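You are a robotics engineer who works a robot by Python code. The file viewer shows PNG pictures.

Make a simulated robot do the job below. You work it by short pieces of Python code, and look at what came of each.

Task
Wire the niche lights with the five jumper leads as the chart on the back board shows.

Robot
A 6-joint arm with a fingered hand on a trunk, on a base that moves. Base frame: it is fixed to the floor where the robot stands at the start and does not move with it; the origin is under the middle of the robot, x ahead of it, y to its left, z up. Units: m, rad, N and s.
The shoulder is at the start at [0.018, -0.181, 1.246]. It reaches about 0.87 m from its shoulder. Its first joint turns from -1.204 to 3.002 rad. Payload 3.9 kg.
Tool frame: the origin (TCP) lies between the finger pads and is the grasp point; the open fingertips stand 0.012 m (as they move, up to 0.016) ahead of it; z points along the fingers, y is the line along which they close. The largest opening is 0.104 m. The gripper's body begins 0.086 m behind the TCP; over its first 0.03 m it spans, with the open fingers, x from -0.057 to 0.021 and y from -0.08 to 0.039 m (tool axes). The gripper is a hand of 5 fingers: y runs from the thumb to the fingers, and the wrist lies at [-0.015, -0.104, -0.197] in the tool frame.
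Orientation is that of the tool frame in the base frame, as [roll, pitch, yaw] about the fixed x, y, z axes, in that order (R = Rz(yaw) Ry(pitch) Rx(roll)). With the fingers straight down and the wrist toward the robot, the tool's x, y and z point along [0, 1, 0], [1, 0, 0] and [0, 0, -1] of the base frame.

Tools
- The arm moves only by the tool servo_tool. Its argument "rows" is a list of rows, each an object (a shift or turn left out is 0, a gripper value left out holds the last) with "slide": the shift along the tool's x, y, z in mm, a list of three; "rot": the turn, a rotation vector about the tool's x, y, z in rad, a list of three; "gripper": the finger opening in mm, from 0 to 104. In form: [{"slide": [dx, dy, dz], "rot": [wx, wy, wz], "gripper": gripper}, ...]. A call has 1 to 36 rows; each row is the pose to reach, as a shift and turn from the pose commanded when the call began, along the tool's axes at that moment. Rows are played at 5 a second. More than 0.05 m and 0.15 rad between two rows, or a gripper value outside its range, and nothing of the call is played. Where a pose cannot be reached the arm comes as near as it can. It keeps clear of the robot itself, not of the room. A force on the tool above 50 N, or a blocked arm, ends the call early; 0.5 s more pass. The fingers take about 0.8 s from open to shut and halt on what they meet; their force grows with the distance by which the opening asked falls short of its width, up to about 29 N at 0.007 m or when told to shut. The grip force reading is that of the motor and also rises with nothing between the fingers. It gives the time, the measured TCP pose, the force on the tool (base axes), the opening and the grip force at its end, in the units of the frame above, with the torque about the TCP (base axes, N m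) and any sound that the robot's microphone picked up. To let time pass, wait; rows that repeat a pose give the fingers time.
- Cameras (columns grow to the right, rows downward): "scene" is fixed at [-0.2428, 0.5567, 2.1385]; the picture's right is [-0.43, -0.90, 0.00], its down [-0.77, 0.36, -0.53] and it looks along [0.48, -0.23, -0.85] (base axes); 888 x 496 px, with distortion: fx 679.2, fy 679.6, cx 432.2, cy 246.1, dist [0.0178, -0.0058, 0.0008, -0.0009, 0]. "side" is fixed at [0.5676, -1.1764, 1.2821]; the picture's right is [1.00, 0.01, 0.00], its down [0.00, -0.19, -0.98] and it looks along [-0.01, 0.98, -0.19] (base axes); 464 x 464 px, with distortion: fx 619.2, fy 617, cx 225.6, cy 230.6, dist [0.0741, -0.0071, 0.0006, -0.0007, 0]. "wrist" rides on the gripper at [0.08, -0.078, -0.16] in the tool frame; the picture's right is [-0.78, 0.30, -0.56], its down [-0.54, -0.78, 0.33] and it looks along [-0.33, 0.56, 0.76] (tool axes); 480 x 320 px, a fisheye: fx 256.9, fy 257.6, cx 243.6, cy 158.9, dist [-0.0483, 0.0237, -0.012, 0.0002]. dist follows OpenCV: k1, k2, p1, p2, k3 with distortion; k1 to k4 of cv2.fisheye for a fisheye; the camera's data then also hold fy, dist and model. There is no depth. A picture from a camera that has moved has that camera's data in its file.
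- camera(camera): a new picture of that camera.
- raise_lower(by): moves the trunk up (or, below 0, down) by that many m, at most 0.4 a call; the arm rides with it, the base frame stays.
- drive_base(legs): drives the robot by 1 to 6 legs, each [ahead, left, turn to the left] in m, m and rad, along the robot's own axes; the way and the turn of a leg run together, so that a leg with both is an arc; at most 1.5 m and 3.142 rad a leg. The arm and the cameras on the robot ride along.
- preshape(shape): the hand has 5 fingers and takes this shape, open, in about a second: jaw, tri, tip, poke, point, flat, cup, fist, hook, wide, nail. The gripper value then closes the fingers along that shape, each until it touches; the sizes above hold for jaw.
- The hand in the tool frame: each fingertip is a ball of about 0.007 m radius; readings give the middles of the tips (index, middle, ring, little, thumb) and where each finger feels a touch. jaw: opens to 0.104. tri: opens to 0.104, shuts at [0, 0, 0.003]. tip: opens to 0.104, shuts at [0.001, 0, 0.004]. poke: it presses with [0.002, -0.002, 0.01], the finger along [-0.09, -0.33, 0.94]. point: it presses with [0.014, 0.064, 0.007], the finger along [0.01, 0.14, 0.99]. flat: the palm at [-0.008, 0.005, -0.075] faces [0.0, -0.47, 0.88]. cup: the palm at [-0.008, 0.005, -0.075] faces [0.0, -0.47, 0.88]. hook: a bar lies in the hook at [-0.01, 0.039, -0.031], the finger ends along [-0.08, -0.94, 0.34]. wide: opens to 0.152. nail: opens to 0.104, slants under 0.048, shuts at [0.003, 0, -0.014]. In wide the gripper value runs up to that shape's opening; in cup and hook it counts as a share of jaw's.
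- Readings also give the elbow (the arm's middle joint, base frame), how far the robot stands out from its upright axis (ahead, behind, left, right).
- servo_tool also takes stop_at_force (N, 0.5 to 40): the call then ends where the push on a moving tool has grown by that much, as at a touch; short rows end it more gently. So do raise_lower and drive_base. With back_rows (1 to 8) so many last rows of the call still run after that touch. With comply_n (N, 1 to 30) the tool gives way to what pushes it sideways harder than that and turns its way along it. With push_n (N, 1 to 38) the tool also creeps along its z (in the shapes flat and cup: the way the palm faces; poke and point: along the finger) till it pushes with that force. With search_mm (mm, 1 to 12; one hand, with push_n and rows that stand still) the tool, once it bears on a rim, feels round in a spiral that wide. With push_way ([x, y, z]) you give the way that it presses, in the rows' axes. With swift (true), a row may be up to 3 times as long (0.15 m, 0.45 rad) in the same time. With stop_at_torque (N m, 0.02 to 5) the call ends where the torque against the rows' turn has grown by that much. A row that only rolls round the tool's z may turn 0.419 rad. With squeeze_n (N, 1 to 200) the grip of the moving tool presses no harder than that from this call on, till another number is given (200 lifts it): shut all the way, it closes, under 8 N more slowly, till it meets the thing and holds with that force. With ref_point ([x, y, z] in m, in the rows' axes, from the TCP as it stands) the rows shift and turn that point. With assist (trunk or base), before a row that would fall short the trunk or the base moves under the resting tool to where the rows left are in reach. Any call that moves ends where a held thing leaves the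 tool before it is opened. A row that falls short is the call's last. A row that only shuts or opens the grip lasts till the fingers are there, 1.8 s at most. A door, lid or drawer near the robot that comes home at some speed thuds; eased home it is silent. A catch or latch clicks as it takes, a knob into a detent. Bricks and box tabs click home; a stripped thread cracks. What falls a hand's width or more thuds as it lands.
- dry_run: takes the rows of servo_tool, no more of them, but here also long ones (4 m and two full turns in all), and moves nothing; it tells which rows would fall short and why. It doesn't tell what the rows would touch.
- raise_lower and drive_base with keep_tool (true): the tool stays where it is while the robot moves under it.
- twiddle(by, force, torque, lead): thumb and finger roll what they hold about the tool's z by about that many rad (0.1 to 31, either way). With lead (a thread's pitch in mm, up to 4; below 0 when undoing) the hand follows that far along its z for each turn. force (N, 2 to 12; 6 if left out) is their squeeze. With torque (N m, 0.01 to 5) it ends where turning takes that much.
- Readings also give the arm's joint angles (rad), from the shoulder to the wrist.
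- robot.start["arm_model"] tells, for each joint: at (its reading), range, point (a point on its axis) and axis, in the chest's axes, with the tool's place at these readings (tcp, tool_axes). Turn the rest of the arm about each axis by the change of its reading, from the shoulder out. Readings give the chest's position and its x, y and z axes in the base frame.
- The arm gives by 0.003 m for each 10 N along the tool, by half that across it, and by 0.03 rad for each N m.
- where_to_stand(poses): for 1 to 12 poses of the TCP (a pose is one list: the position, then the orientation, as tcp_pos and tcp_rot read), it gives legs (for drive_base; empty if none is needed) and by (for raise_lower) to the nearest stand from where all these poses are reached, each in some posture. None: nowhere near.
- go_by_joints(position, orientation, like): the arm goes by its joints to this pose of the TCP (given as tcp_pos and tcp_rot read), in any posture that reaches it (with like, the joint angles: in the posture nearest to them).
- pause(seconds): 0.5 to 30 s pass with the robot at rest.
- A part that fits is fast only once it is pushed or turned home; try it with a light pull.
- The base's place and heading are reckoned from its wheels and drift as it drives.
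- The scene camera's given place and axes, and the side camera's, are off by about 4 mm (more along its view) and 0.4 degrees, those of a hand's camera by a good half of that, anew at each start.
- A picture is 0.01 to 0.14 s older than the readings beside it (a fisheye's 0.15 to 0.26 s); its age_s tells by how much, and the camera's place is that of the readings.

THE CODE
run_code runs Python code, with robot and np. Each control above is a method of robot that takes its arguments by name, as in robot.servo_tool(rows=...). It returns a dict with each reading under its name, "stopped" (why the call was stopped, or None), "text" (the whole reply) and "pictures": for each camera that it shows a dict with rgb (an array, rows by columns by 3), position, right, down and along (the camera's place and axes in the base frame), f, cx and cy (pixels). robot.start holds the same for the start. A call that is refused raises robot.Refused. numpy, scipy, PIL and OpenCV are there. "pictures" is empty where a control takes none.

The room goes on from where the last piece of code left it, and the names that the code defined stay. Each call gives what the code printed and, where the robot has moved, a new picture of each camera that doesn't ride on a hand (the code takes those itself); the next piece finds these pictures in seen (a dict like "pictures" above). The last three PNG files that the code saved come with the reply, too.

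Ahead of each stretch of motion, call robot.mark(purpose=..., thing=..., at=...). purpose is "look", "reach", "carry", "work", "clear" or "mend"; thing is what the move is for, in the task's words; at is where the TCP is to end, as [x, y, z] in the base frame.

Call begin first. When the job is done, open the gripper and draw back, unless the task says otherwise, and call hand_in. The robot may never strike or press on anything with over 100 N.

Request:
begin()

```text
The code runs in /workdir/runs/start0.
time_s: 0.0
tcp_pos: [0.4492, -0.3886, 1.0654]
tcp_rot: [-3.141, -0.001, 1.571]
wrist_force: [0.1, 0.2, -0.6]
wrist_torque: [0.03, 0.02, 0.01]
opening: 0.1038
gripper_force: 0.0
shape: jaw
fingertips: [[0.0061, 0.0582, 0.0027], [-0.011, 0.059, 0.0045], [-0.0282, 0.0585, -0.0003], [-0.0429, 0.057, -0.0187], [-0.0002, -0.0596, 0.0022]]
joint angles: [0.206, 1.264, 0.0, 2.201, 1.051, -1.363, 0.611]
elbow: [0.0636, -0.4969, 1.1539]
trunk travel left (down, up): [-0.35, 0.107]
robot x, y, heading: [0.001, -0.0017, -0.003]
stands out: [0.525, 0.284, 0.284, 0.578]
chest position: [-0.0212, -0.0043, 1.2463]
chest axes: [[0.9995, 0.0001, -0.0321], [0.0, 1.0, 0.0038], [0.0321, -0.0038, 0.9995]]
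at 0 s; pictures: scene, side
```

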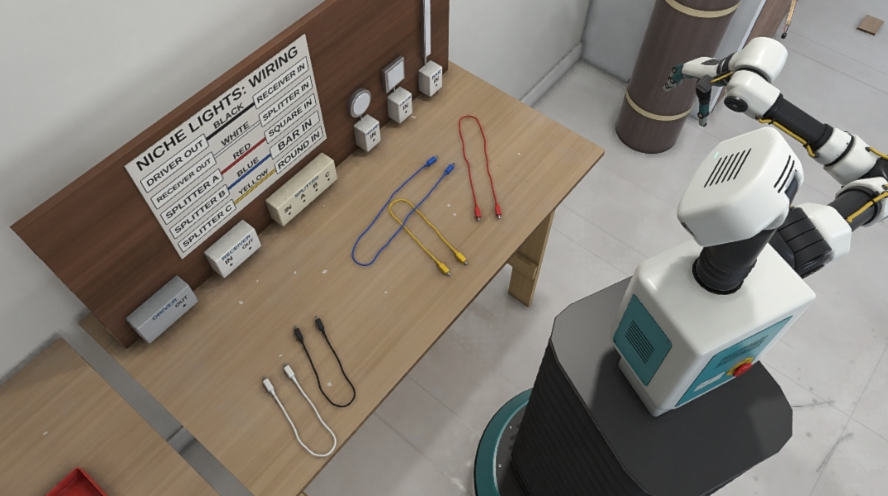

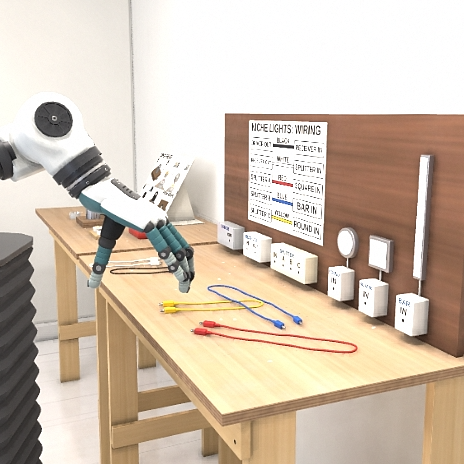

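```python
import cv2, os
from PIL import Image
print(os.getcwd())
print(robot.start.keys())
for k,v in robot.start.items():
    if k not in('pictures','text'): print(k,v)
for k,p in robot.start['pictures'].items():
    print(k,{a:b for a,b in p.items() if a!='rgb'}, p['rgb'].shape)
sc=robot.start['pictures']['scene']['rgb']; sd=robot.start['pictures']['side']['rgb']
def crop(img,x0,y0,x1,y1,s,name):
    c=img[y0:y1,x0:x1]
    c=cv2.resize(c,None,fx=s,fy=s,interpolation=cv2.INTER_CUBIC)
    Image.fromarray(c).save(name)
crop(sc,100,20,470,350,3,'a.png')
crop(sd,200,100,464,380,4,'b.png')
crop(sc,240,100,530,470,3,'c.png')
```

```text
/workdir/runs/start0
dict_keys(['stopped', 'text', 'time_s', 'tcp_pos', 'tcp_rot', 'wrist_force', 'wrist_torque', 'opening', 'gripper_force', 'shape', 'fingertips', 'joint angles', 'elbow', 'trunk travel left (down, up)', 'robot x, y, heading', 'stands out', 'chest position', 'chest axes', 'pictures', 'arm_model'])
stopped None
time_s 0.0
tcp_pos [0.4492, -0.3886, 1.0654]
tcp_rot [-3.141, -0.001, 1.571]
wrist_force [0.1, 0.2, -0.6]
wrist_torque [0.03, 0.02, 0.01]
opening 0.1038
gripper_force 0.0
shape jaw
fingertips [[0.0061, 0.0582, 0.0027], [-0.011, 0.059, 0.0045], [-0.0282, 0.0585, -0.0003], [-0.0429, 0.057, -0.0187], [-0.0002, -0.0596, 0.0022]]
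joint angles [0.206, 1.264, 0.0, 2.201, 1.051, -1.363, 0.611]
elbow [0.0636, -0.4969, 1.1539]
trunk travel left (down, up) [-0.35, 0.107]
robot x, y, heading [0.001, -0.0017, -0.003]
stands out [0.525, 0.284, 0.284, 0.578]
chest position [-0.0212, -0.0043, 1.2463]
chest axes [[0.9995, 0.0001, -0.0321], [0.0, 1.0, 0.0038], [0.0321, -0.0038, 0.9995]]
arm_model {'at': [0.2063, 1.26292, 0.0, 2.20121, 1.05016, -1.3624, 0.61034], 'range': [[-1.15192, 2.96706], [-0.40143, 2.56563], [0.0, 0.0], [0.03491, 2.51327], [-2.86234, 2.86234], [-2.00713, 2.00713], [-3.00197, 3.00197]], 'point': [[0.0394, -0.1069, 0.0015], [0.0394, -0.1766, 0.0017], [0.0456, -0.2713, -0.0274], [0.0892, -0.4923, -0.0891], [0.181, -0.4607, -0.0597], [0.364, -0.3952, 0.0325], [0.3985, -0.3954, -0.0103]], 'axis': [[-0.0001, -1.0, 0.0038], [-0.9787, -0.0007, -0.2052], [0.0, 0.0, 0.0], [-0.1956, -0.2994, 0.9339], [0.754, 0.5629, 0.3384], [0.4466, -0.8172, 0.3642], [0.6272, -0.0043, -0.7788]], 'slides': [False, False, False, False, False, False, False], 'tcp': [0.4747, -0.3813, -0.1614], 'tool_axes': [[-0.0003, 1.0, -0.0058], [0.9995, 0.0005, 0.0322], [0.0322, -0.0058, -0.9995]]}
scene {'position': array([-0.2428,  0.5567,  2.1385]), 'right': array([-0.4268, -0.9044,  0.    ]), 'down': array([-0.7653,  0.3612, -0.5328]), 'along': array([ 0.4818, -0.2274, -0.8462]), 'f': 679.2, 'cx': 432.2, 'cy': 246.1, 'fy': 679.6, 'dist': array([ 0.0178, -0.0058,  0.0008, -0.0009,  0.    ]), 'model': 'radial', 'age_s': 0.096} (496, 888, 3)
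wrist {'position': array([ 0.3716, -0.3091,  1.225 ]), 'right': array([ 0.2972, -0.7762,  0.556 ]), 'down': array([-0.7757, -0.5358, -0.3334]), 'along': array([ 0.5566, -0.3322, -0.7614]), 'f': 256.9, 'cx': 243.6, 'cy': 158.9, 'fy': 257.6, 'dist': array([-0.0483,  0.0237, -0.012 ,  0.0002]), 'model': 'fisheye', 'age_s': 0.177} (320, 480, 3)
side {'position': array([ 0.5676, -1.1764,  1.2821]), 'right': array([1.    , 0.0072, 0.    ]), 'down': array([ 0.0014, -0.1914, -0.9815]), 'along': array([-0.0071,  0.9815, -0.1914]), 'f': 619.2, 'cx': 225.6, 'cy': 230.6, 'fy': 617.0, 'dist': array([ 0.0741, -0.0071,  0.0006, -0.0007,  0.    ]), 'model': 'radial', 'age_s': 0.079} (464, 464, 3)
at 0 s; pictures: a.png, b.png, c.png
```

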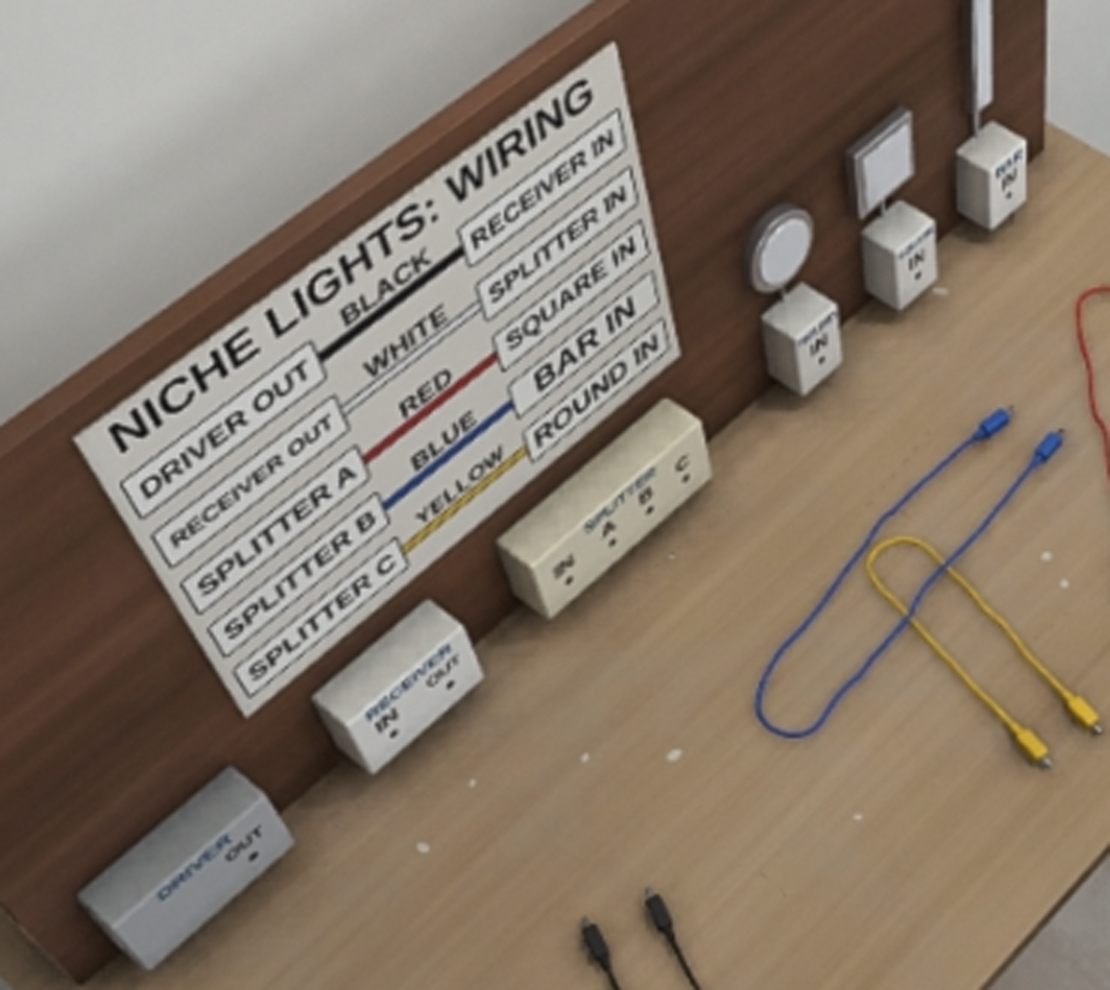

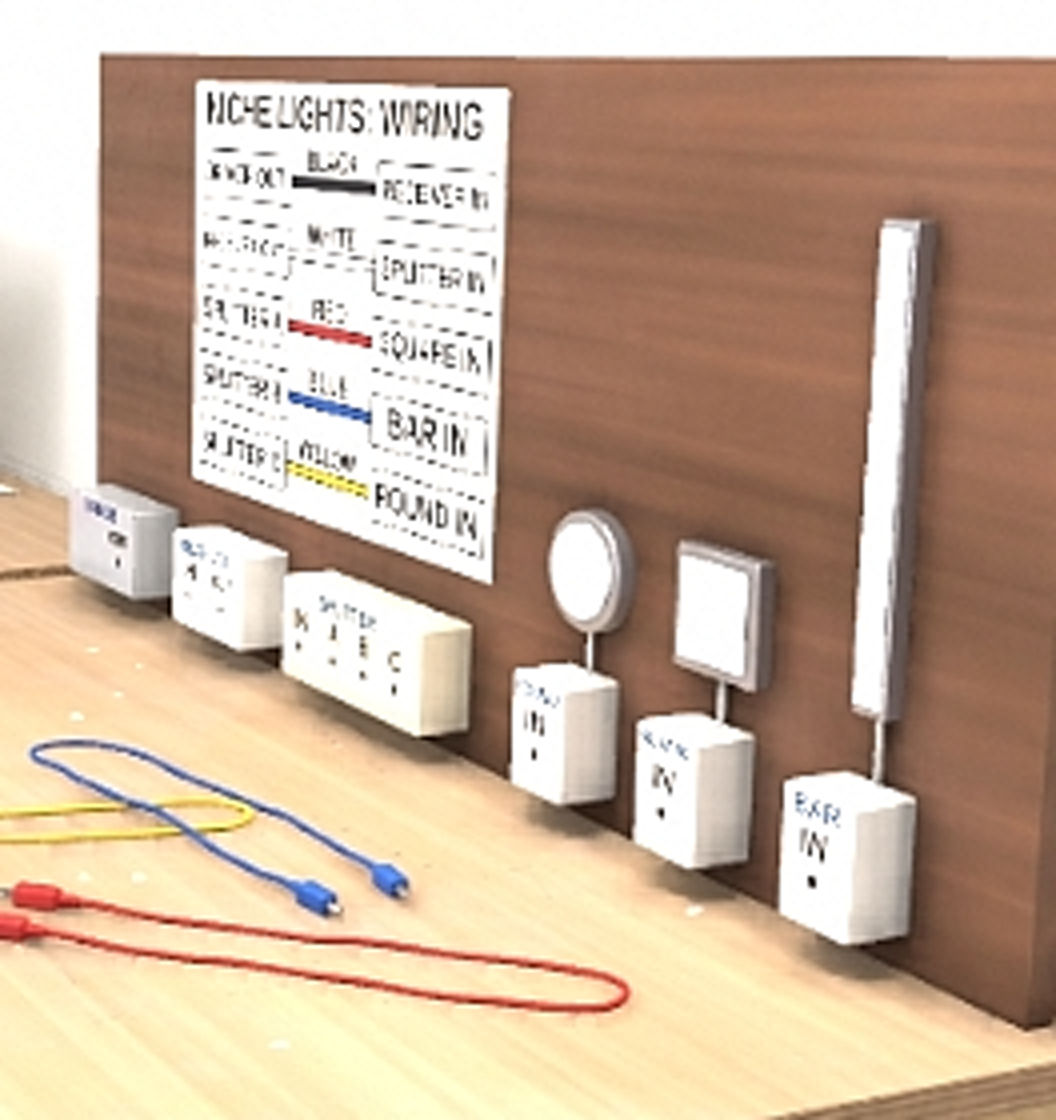

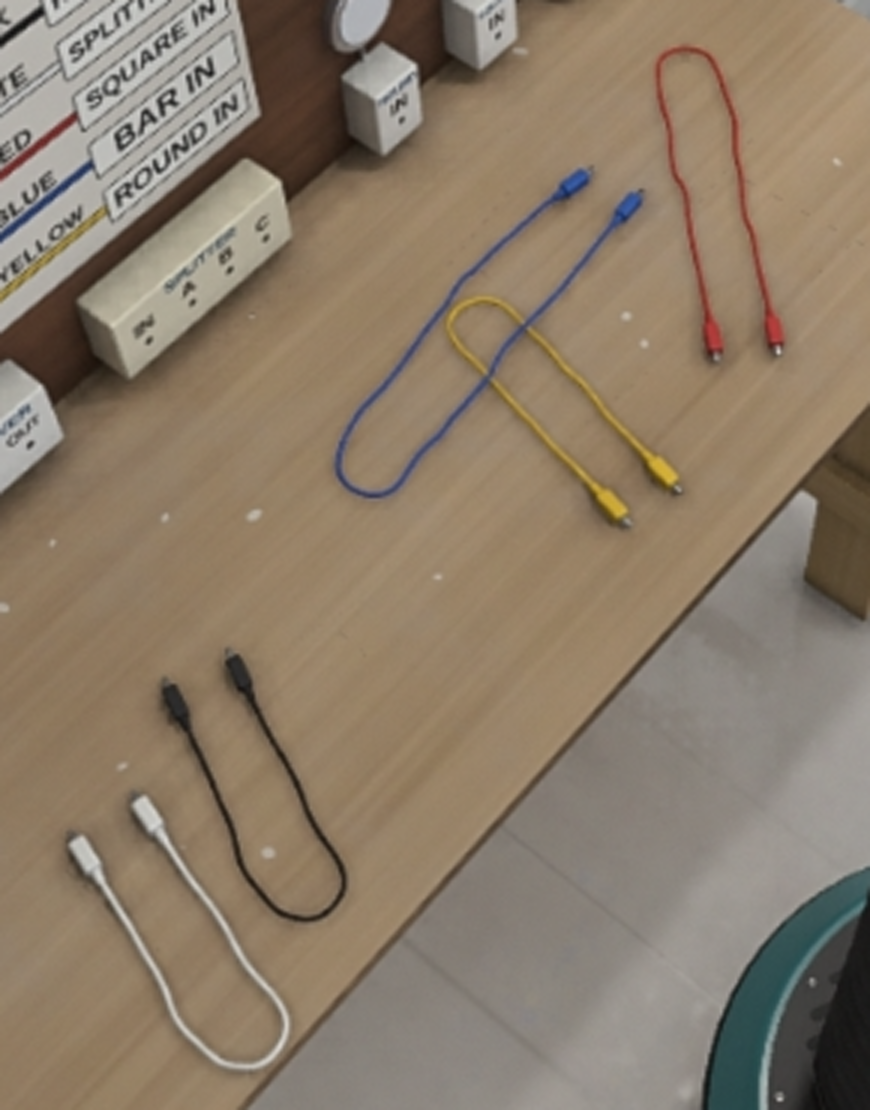

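```python
wr=robot.start['pictures']['wrist']['rgb']
crop(wr,0,0,480,320,2.5,'a.png')
def gcrop(img,x0,y0,x1,y1,s,name,step=10):
    c=img[y0:y1,x0:x1]
    c=cv2.resize(c,None,fx=s,fy=s,interpolation=cv2.INTER_CUBIC).copy()
    for x in range((x0//step+1)*step,x1,step):
        X=int((x-x0+0.5)*s); cv2.line(c,(X,0),(X,8),(255,0,255),1); cv2.putText(c,str(x),(X-12,20),0,0.35,(255,0,255),1)
    for y in range((y0//step+1)*step,y1,step):
        Y=int((y-y0+0.5)*s); cv2.line(c,(0,Y),(8,Y),(255,0,255),1); cv2.putText(c,str(y),(10,Y+4),0,0.35,(255,0,255),1)
    if name: Image.fromarray(c).save(name)
    return c
gcrop(sd,210,210,330,300,9,'b.png')
gcrop(sd,150,260,440,350,5,'c.png')
```

```text
at 0 s; pictures: a.png, b.png, c.png
```

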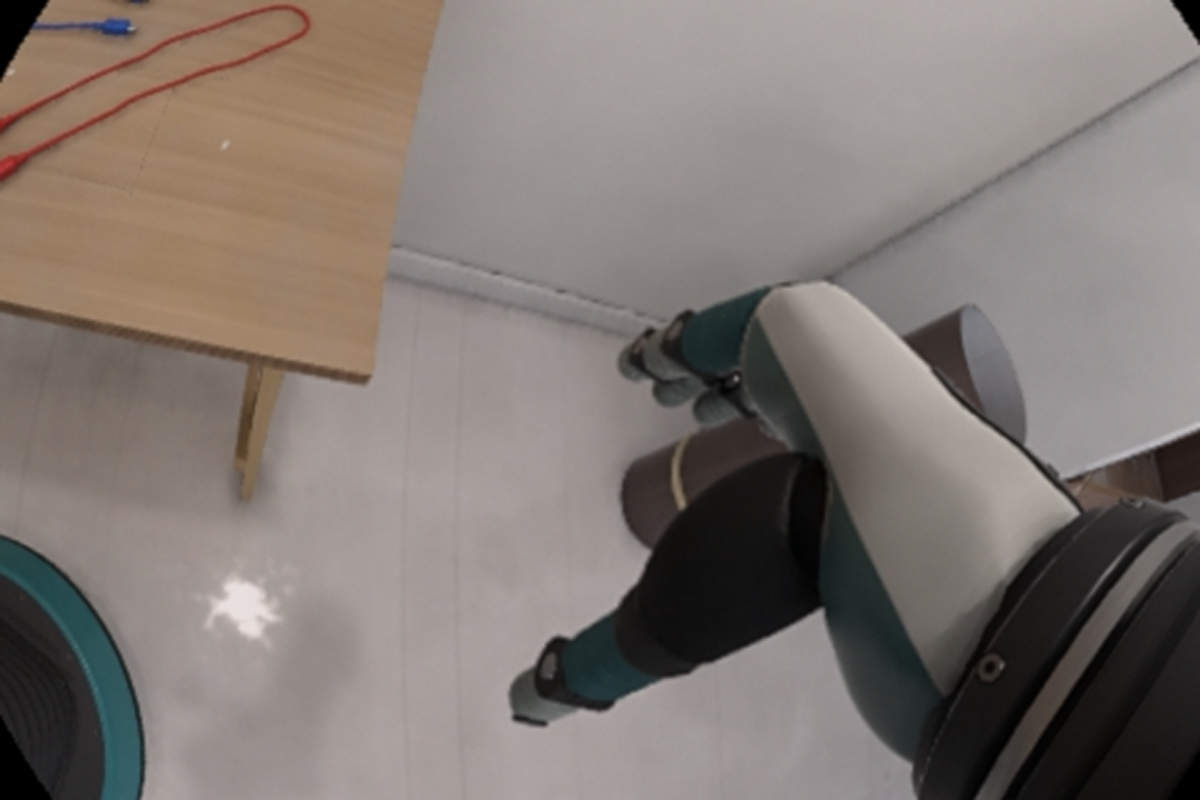

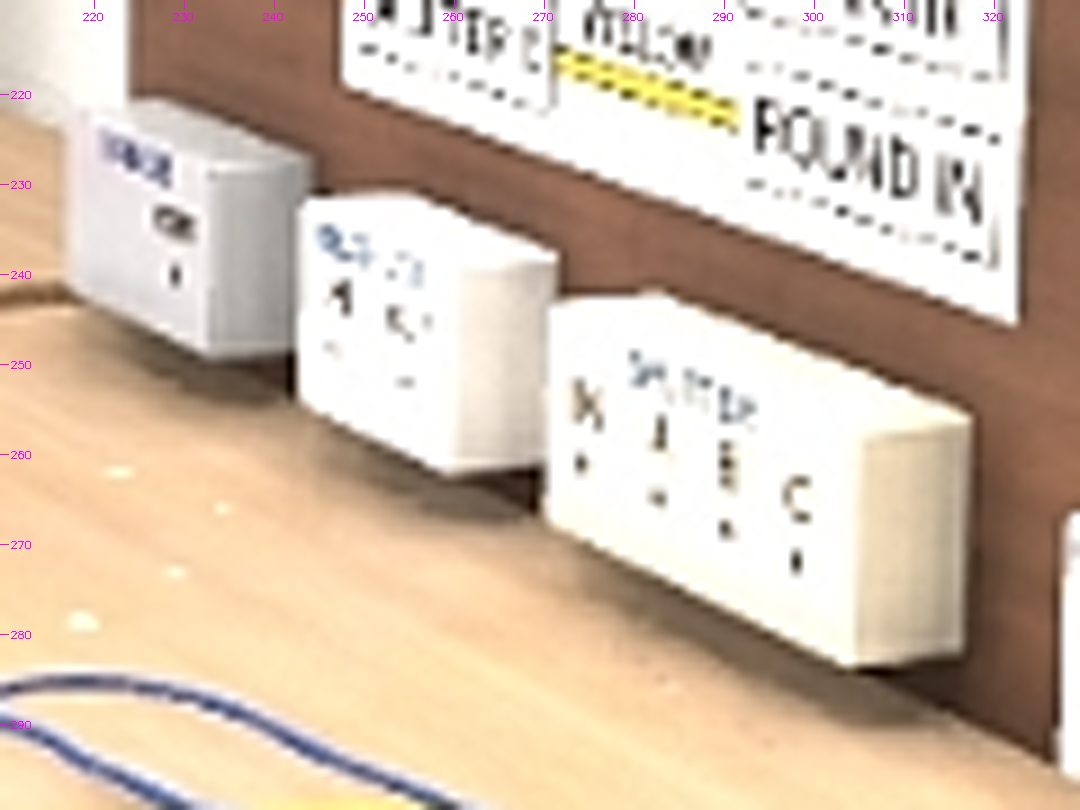

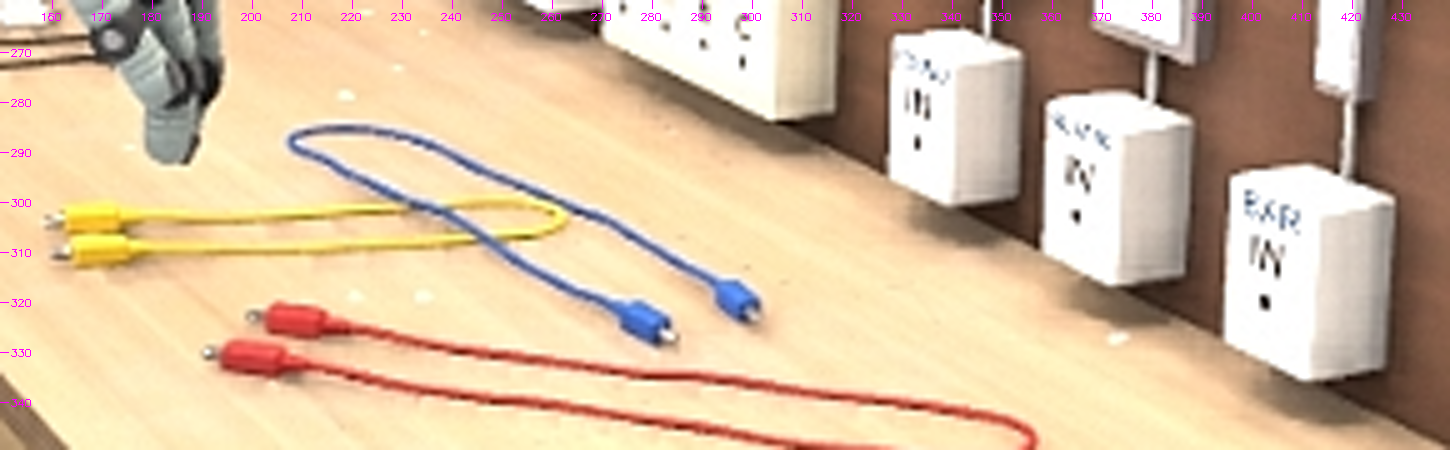

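```python
from scipy.spatial.transform import Rotation as Rot
from scipy.optimize import least_squares
np.set_printoptions(precision=4,suppress=True,linewidth=160)
def Kof(p): return np.array([[p['f'],0,p['cx']],[0,p['fy'],p['cy']],[0,0,1.]])
def Rof(p):
    M=np.array([p['right'],p['down'],p['along']]).T
    u,s,vt=np.linalg.svd(M); return u@vt
def ray(p,uv):
    pt=np.array(uv,float).reshape(-1,1,2)
    if p['model']=='fisheye': n=cv2.fisheye.undistortPoints(pt,Kof(p),np.array(p['dist'],float))
    else: n=cv2.undistortPoints(pt,Kof(p),np.array(p['dist'],float))
    n=n.reshape(-1,2); d=np.c_[n,np.ones(len(n))]@Rof(p).T
    d/=np.linalg.norm(d,axis=1)[:,None]
    return d[0] if np.ndim(uv)==1 else d
def proj(p,X):
    X=np.array(X,float); one=X.ndim==1; X=X.reshape(-1,3)
    c=(X-p['position'])@Rof(p)
    if p['model']=='fisheye':
        r=np.hypot(c[:,0],c[:,1]); th=np.arctan2(r,c[:,2]); k=p['dist']
        td=th*(1+k[0]*th**2+k[1]*th**4+k[2]*th**6+k[3]*th**8)
        s=td/np.maximum(r,1e-12)
        uv=np.c_[p['f']*c[:,0]*s+p['cx'],p['fy']*c[:,1]*s+p['cy']]
    else:
        uv=cv2.projectPoints(c.reshape(-1,1,3),np.zeros(3),np.zeros(3),Kof(p),np.array(p['dist'],float))[0].reshape(-1,2)
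    return uv[0] if one else uv
def tri(obs):
    A=np.zeros((3,3));b=np.zeros(3)
    for p,uv in obs:
        d=ray(p,uv);M=np.eye(3)-np.outer(d,d);A+=M;b+=M@p['position']
    X=np.linalg.solve(A,b)
    return X,[proj(p,X)-np.array(uv) for p,uv in obs]
def onz(p,uv,z):
    d=ray(p,uv);return p['position']+d*(z-p['position'][2])/d[2]
def onplane(p,uv,P0,n):
    d=ray(p,uv);return p['position']+d*((np.array(P0)-p['position'])@n)/(d@n)
SC0=robot.start['pictures']['scene'];SD0=robot.start['pictures']['side'];WR0=robot.start['pictures']['wrist']
def dark(img,uv,r=3):
    x,y=int(round(uv[0])),int(round(uv[1]))
    g=img[y-r:y+r+1,x-r:x+r+1].astype(float).mean(2)
    w=np.clip(np.median(g)-g-0.2*(np.median(g)-g.min()),0,None)
    yy,xx=np.mgrid[y-r:y+r+1,x-r:x+r+1]
    return np.array([(w*xx).sum()/w.sum(),(w*yy).sum()/w.sum()])
def a2s(X,Y): return ((X+.5)/3-.5+100,(Y+.5)/3-.5+20)
scs={'DO':a2s(253,856),'RI':a2s(394,733),'RO':a2s(450,684),'SI':a2s(569,580),'A':a2s(613,542),'B':a2s(650,510),'C':a2s(686,479),'ROUND':a2s(822,360),'SQUARE':a2s(918,275),'BAR':a2s(1009,195)}
sds={'DO':(229,240),'RI':(246.5,248),'RO':(254.6,252),'SI':(274,261),'A':(282.6,264.7),'B':(290.3,268),'C':(298,272),'ROUND':(333,288),'SQUARE':(364.8,302.8),'BAR':(402.5,320)}
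S0={};sobs={}
for k in scs:
    a=dark(sc,scs[k],2);b=dark(sd,sds[k],2)
    sobs[k]=(a,b)
    X,r=tri([(SC0,a),(SD0,b)]);S0[k]=X
    print(k,a,b,X,r)
t1=gcrop(sc,410,145,470,185,10,None);t2=gcrop(sc,460,195,520,235,10,None);t3=gcrop(sc,425,240,485,280,10,None);t4=gcrop(sc,280,305,340,345,10,None);t5=gcrop(sc,250,358,310,398,10,None)
Image.fromarray(np.vstack([np.hstack([t1,t2]),np.hstack([t3,t4]),np.hstack([t5,t5*0])])).save('a.png')
gcrop(sd,90,240,210,320,9,'b.png')
```

```text
DO [184.0049 304.9644] [229.     240.1603] [0.5648 0.7448 0.8766] [array([0.075, 0.133]), array([ 0.0824, -0.0554])]
RI [230.7792 264.1519] [246.2982 248.1404] [0.6175 0.6294 0.8772] [array([0.2891, 0.5373]), array([ 0.3578, -0.2495])]
RO [249.6036 247.7559] [254.609 252.   ] [0.6405 0.5805 0.8768] [array([0.3127, 0.5948]), array([ 0.4087, -0.2894])]
SI [289.166  212.9447] [274.02   261.0313] [0.6903 0.4723 0.8772] [array([0.5179, 1.0407]), array([ 0.7662, -0.5614])]
A [303.7071 200.3913] [282.6875 264.9019] [0.7102 0.4309 0.8767] [array([0.4407, 0.9082]), array([ 0.6873, -0.5097])]
B [316.1569 189.5859] [290.0917 268.404 ] [0.7268 0.3945 0.8767] [array([0.4889, 1.0293]), array([ 0.7981, -0.5982])]
C [328.2016 178.946 ] [298.     271.9499] [0.7436 0.3585 0.8768] [array([0.5098, 1.0985]), array([ 0.8725, -0.661 ])]
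ROUND [373.4203 139.593 ] [333.     288.1478] [0.8098 0.2165 0.8762] [array([0.5316, 1.2687]), array([ 1.1147, -0.8772])]
SQUARE [405.4876 111.3377] [364.8205 302.7551] [0.8606 0.1083 0.876 ] [array([0.5629, 1.4736]), array([ 1.4071, -1.1362])]
BAR [435.6067  84.4477] [402.4947 319.9823] [0.9117 0.0003 0.876 ] [array([0.6012, 1.7539]), array([ 1.835 , -1.5128])]
at 0 s; pictures: a.png, b.png
```

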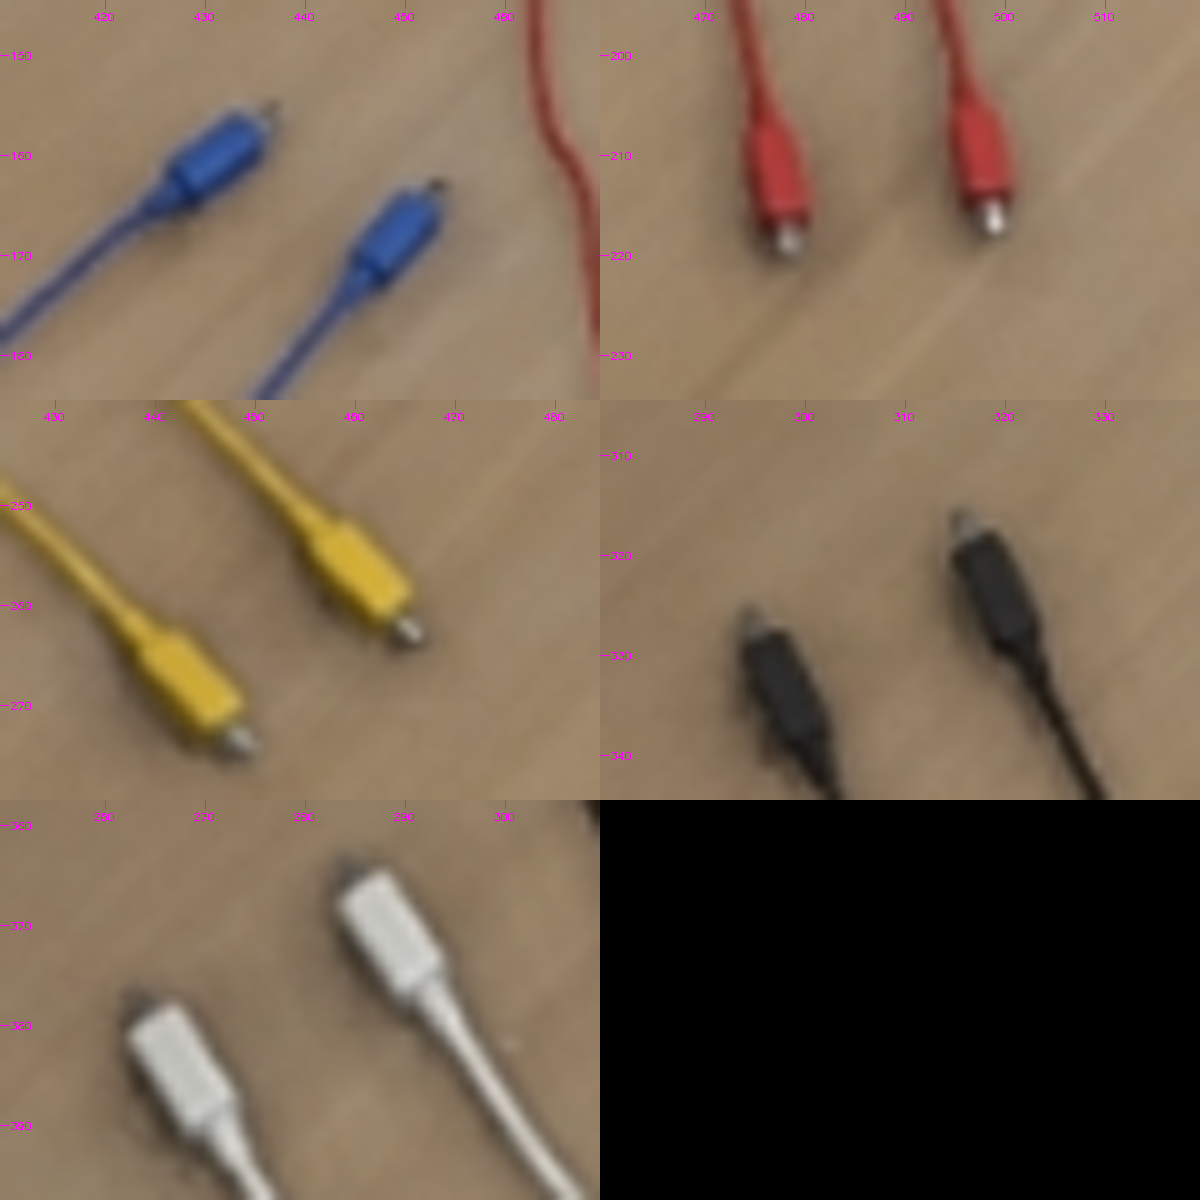

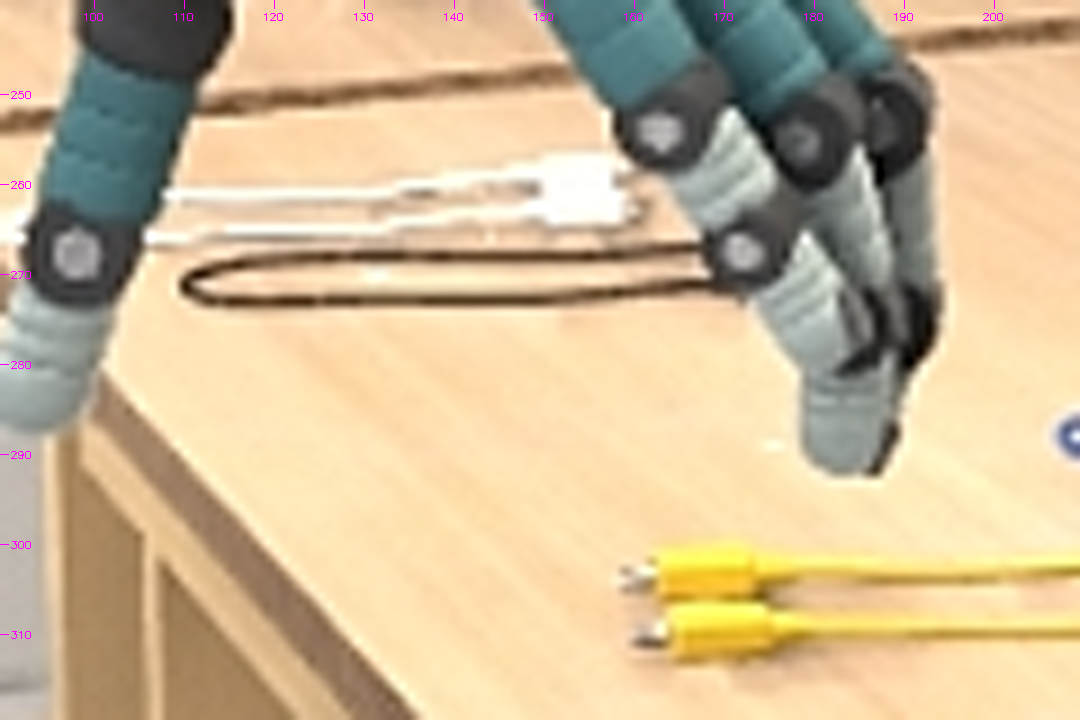

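```python
def c5(X,Y): return ((X+.5)/5-.5+150,(Y+.5)/5-.5+260)
pl={ # scene body centre, side body centre, scene tip, side tip
'b1':((431.2,160.7),c5(736,301),(437,155),c5(756,317)),
'b2':((449.2,168.2),c5(645,322),(453.7,162.6),c5(672,339)),
'r1':((477.2,212.2),c5(294,318),(478.6,220),c5(248,316)),
'r2':((497.7,209.8),c5(253,356),(499.3,218),c5(203,353)),
'y1':((443.5,267.8),c5(92,216),(450,274.8),c5(44,220)),
'y2':((460.5,256.8),c5(98,249),(466.7,264),c5(52,253)),
}
for k,v in pl.items():
    X,r=tri([(SC0,v[0]),(SD0,v[1])]);T,r2=tri([(SC0,v[2]),(SD0,v[3])])
    print(k,X,T,np.linalg.norm(T-X),np.degrees(np.arctan2(*(T-X)[[1,0]])),r)
P=np.array(list(S0.values()));c=P.mean(0);u,s,vt=np.linalg.svd(P-c);print(vt[0],np.degrees(np.arctan2(vt[0][1],vt[0][0])),(P-c)@vt.T)
# table corner
X,r=tri([(SC0,(604,153)),(SD0,(221,415))]);print('corner',X,r)
X,r=tri([(SC0,(455,215)),(SD0,c5(423,296))]);print('spot',X,r)
X,r=tri([(SC0,(324.5,271.5)),(SD0,c5(346,95))]);print('spot',X,r)
X,r=tri([(SC0,a2s(616,42)),(SD0,(327.5,122))]);print('chart tr',X,r)
X,r=tri([(SC0,a2s(75,438)),(SD0,(249,120))]);print('chart tl',X,r)
X,r=tri([(SC0,a2s(246,716)),(SD0,(247.7,219))]);print('chart bl',X,r)
X,r=tri([(SC0,a2s(680,356)),(SD0,(322.7,245.5))]);print('chart br',X,r)
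X,r=tri([(SC0,(10,227)),(SD0,(225,113.5))]);print('board tl',X,r)
for uv in [(301,496),(604,153),(448,60),(80,322),(170,440)]: print(uv,onz(SC0,uv,0.83))
```

```text
b1 [0.7163 0.1043 0.8385] [0.7239 0.0842 0.8394] 0.02151877598193041 -69.31231390413167 [array([0.904 , 1.8379]), array([ 1.887 , -1.3242])]
b2 [0.6752 0.0749 0.8395] [0.6857 0.0572 0.8389] 0.020616672696324195 -59.40971802696314 [array([1.0459, 2.0008]), array([ 2.1424, -1.4401])]
r1 [0.5279 0.0734 0.8415] [0.5081 0.0799 0.8399] 0.02092550559717818 161.8845705348229 [array([1.5169, 2.3339]), array([ 2.6809, -1.5104])]
r2 [0.5131 0.027  0.8417] [0.4922 0.034  0.8403] 0.022126072127467294 161.68273376478407 [array([1.6288, 2.4108]), array([ 2.9379, -1.6031])]
y1 [0.428  0.2093 0.842 ] [0.4062 0.204  0.8417] 0.022432081600394043 -166.26817225771978 [array([1.3177, 1.8559]), array([ 1.9469, -0.9783])]
y2 [0.4362 0.1626 0.8419] [0.4152 0.1582 0.841 ] 0.021509494490268698 -168.29613339368726 [array([1.5877, 2.2173]), array([ 2.4343, -1.224 ])]
[ 0.4225 -0.9063 -0.0014] -65.00446387695511 [[-0.3871 -0.001  -0.0001]
 [-0.2602  0.0003  0.0001]
 [-0.2062 -0.0001 -0.0001]
 [-0.0871  0.0007  0.0002]
 [-0.0411 -0.     -0.    ]
 [-0.0012  0.0003 -0.0001]
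 [ 0.0386  0.0004  0.0001]
 [ 0.1952  0.0002 -0.0003]
 [ 0.3148 -0.0001 -0.0002]
 [ 0.4343 -0.0007  0.0003]]
corner [ 0.5606 -0.2997  0.8281] [array([1.6578, 2.2698]), array([ 4.0908, -2.2185])]
spot [0.5693 0.1191 0.8273] [array([-1.9566, -3.2836]), array([-3.556 ,  2.0736])]
spot [0.5395 0.4499 0.833 ] [array([0.5661, 0.9542]), array([ 0.7718, -0.4716])]
chart tr [0.8001 0.3337 1.2531] [array([-0.0659, -0.2622]), array([-0.1381,  0.1591])]
chart tl [0.6235 0.7124 1.2521] [array([-0.2117, -0.4926]), array([-0.2068,  0.203 ])]
chart bl [0.6231 0.7112 0.9514] [array([0.2248, 0.4322]), array([ 0.2541, -0.1892])]
chart br [0.7992 0.3326 0.9511] [array([0.2006, 0.5003]), array([ 0.3749, -0.3128])]
board tl [0.5526 0.8898 1.2725] [array([0.763 , 1.5192]), array([ 0.559 , -0.5284])]
(301, 496) [0.1136 0.6557 0.83  ]
(604, 153) [ 0.5673 -0.2987  0.83  ]
(448, 60) [ 1.03   -0.0921  0.83  ]
(80, 322) [0.649  0.9596 0.83  ]
(170, 440) [0.3194 0.8483 0.83  ]
at 0 s; pictures: none, as the robot has not moved
```

```python
crop(sc,640,10,888,270,4,'a.png'); crop(sd,0,70,230,310,4,'b.png')
AM=robot.start['arm_model']
AT=np.array(AM['at']);PT=np.array(AM['point']);AX=np.array(AM['axis']);RG=np.array(AM['range'])
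T0=np.eye(4);T0[:3,3]=AM['tcp'];M=np.array(AM['tool_axes']).T;u,s,vt=np.linalg.svd(M);T0[:3,:3]=u@vt
def rodr(a,t):
    K=np.array([[0,-a[2],a[1]],[a[2],0,-a[0]],[-a[1],a[0],0]]);return np.eye(3)+np.sin(t)*K+(1-np.cos(t))*K@K
def fk(q,full=False):
    T=np.eye(4);pts=[];axs=[]
    for i in range(7):
        pts.append(T[:3,:3]@PT[i]+T[:3,3])
        if i==2: axs.append(np.zeros(3));continue
        a=AX[i]/np.linalg.norm(AX[i]);axs.append(T[:3,:3]@a)
        R=rodr(a,q[i]-AT[i]);E=np.eye(4);E[:3,:3]=R;E[:3,3]=PT[i]-R@PT[i];T=T@E
    return (T@T0,np.array(pts),np.array(axs)) if full else T@T0
def chestT(r):
    C=np.eye(4);M=np.array(r['chest axes']).T;u,s,vt=np.linalg.svd(M);C[:3,:3]=u@vt;C[:3,3]=r['chest position'];return C
C0=chestT(robot.start)
print(C0@fk(AT))
print((np.linalg.inv(T0)@np.c_[PT,np.ones(7)].T).T, AX@T0[:3,:3])
for k,uv,tp in [('k1',(298,333.6),(294.2,325.3)),('k2',(319,324),(315.3,315.6)),('w1',(267.6,384.5),(262.5,376.7)),('w2',(288.6,371),(283.6,363.2))]:
    X=onz(SC0,uv,0.842);T=onz(SC0,tp,0.842);print(k,X,np.degrees(np.arctan2(*(T-X)[[1,0]])))
```

```text
[[-0.0005  1.      0.0001  0.4481]
 [ 1.      0.0005 -0.002  -0.3849]
 [-0.002   0.0001 -1.      1.0683]
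 [ 0.      0.      0.      1.    ]]
[[ 0.2736 -0.4297 -0.1784  1.    ]
 [ 0.2039 -0.4297 -0.1782  1.    ]
 [ 0.1094 -0.4245 -0.1484  1.    ]
 [-0.1113 -0.383  -0.084   1.    ]
 [-0.0799 -0.2903 -0.1106  1.    ]
 [-0.015  -0.1044 -0.1973  1.    ]
 [-0.015  -0.0713 -0.1534  1.    ]] [[-1.     -0.0005  0.002 ]
 [ 0.0008 -0.9848  0.1736]
 [ 0.      0.      0.    ]
 [-0.3048 -0.1656 -0.938 ]
 [ 0.5607  0.7648 -0.3172]
 [-0.8194  0.4577 -0.3449]
 [ 0.      0.6018  0.7986]]
k1 [0.4201 0.553  0.842 ] 2.417473858309191
k2 [0.4221 0.5059 0.842 ] 0.7931835403569217
w1 [0.3407 0.6443 0.842 ] 11.746463754593014
w2 [0.3499 0.5973 0.842 ] 10.431866506673972
at 0 s; pictures: a.png, b.png
```

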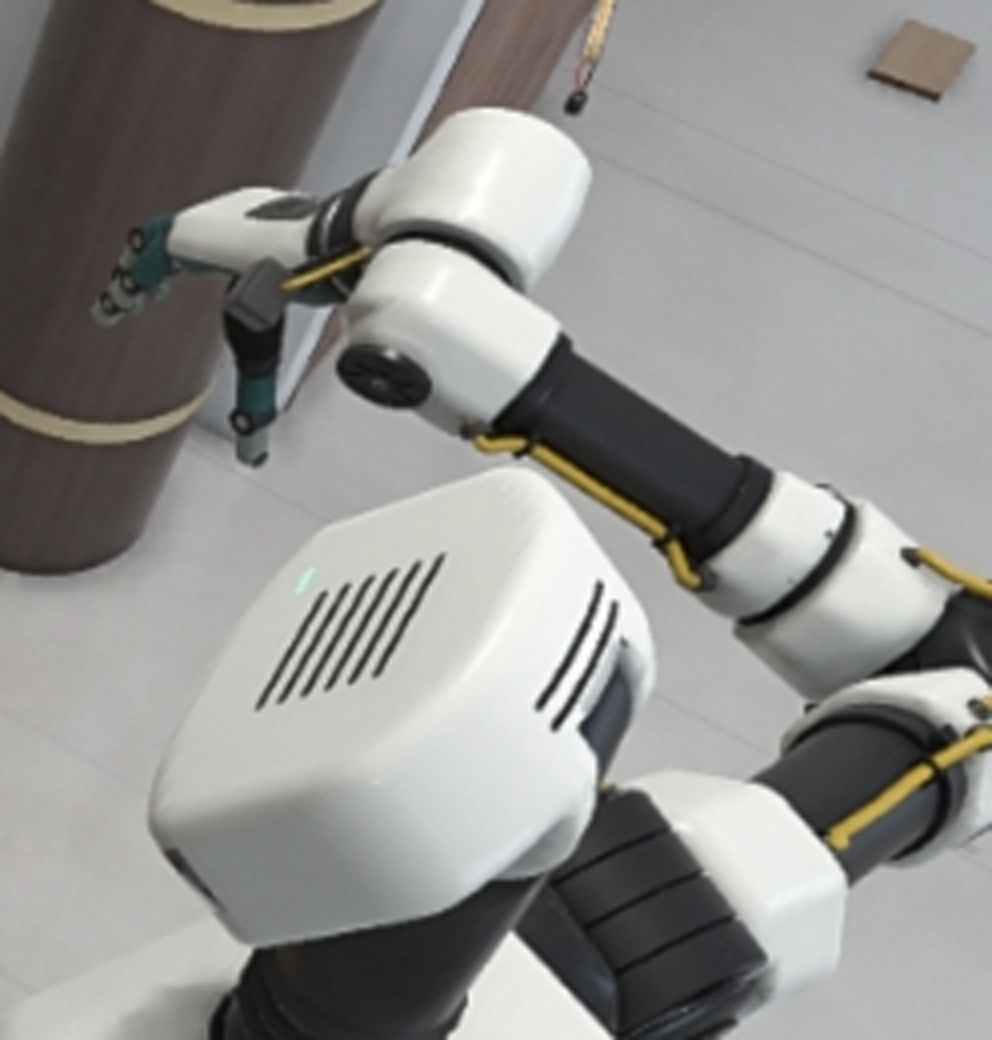

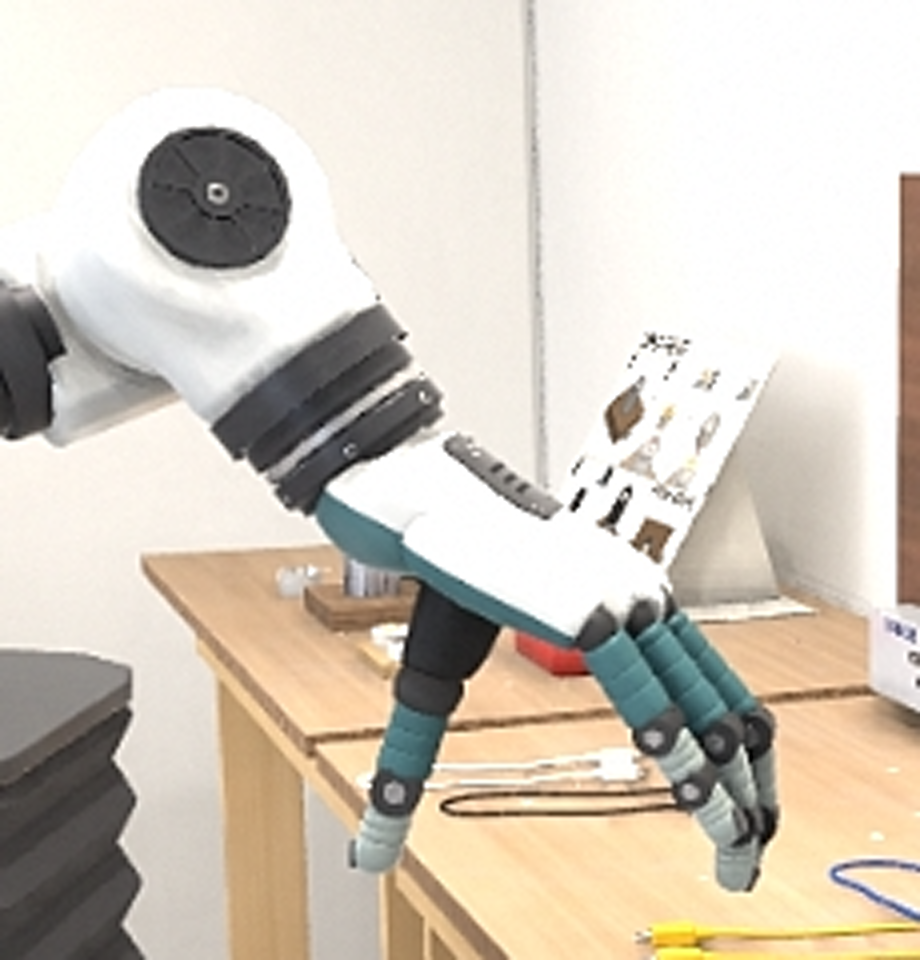

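```python
robot.mark(purpose="reach",thing="black lead's first plug",at=[0.420,0.553,0.842])
r=robot.preshape(shape="tip")
print(r['text'])
w=robot.camera(camera="wrist");print(w['text'])
crop(w['pictures']['wrist']['rgb'],0,0,480,320,2.5,'a.png')
s_=robot.camera(camera="side")['pictures']['side']
crop(s_['rgb'],40,150,230,310,6,'b.png')
```

```text
time_s: 0.9
tcp_pos: [0.4494, -0.3885, 1.0658]
tcp_rot: [-3.141, -0.003, 1.571]
wrist_force: [0.4, 0.0, -0.7]
wrist_torque: [-0.02, 0.04, 0.02]
opening: 0.1029
gripper_force: 0.1
shape: tip
fingertips: [[0.0007, 0.0577, 0.0027], [-0.009, -0.0042, -0.0416], [-0.0247, -0.0081, -0.0499], [-0.0369, -0.0082, -0.0558], [-0.0002, -0.0596, 0.0022]]
joint angles: [0.211, 1.258, 0.0, 2.201, 1.049, -1.368, 0.607]
elbow: [0.0662, -0.4946, 1.1483]
trunk travel left (down, up): [-0.35, 0.107]
robot x, y, heading: [0.001, -0.0017, -0.003]
stands out: [0.516, 0.284, 0.284, 0.578]
chest position: [-0.0213, -0.0043, 1.2463]
chest axes: [[0.9995, 0.0001, -0.0321], [0.0, 1.0, 0.0038], [0.0321, -0.0038, 0.9995]]
taken
at 1 s; pictures: scene, side, a.png, b.png
```

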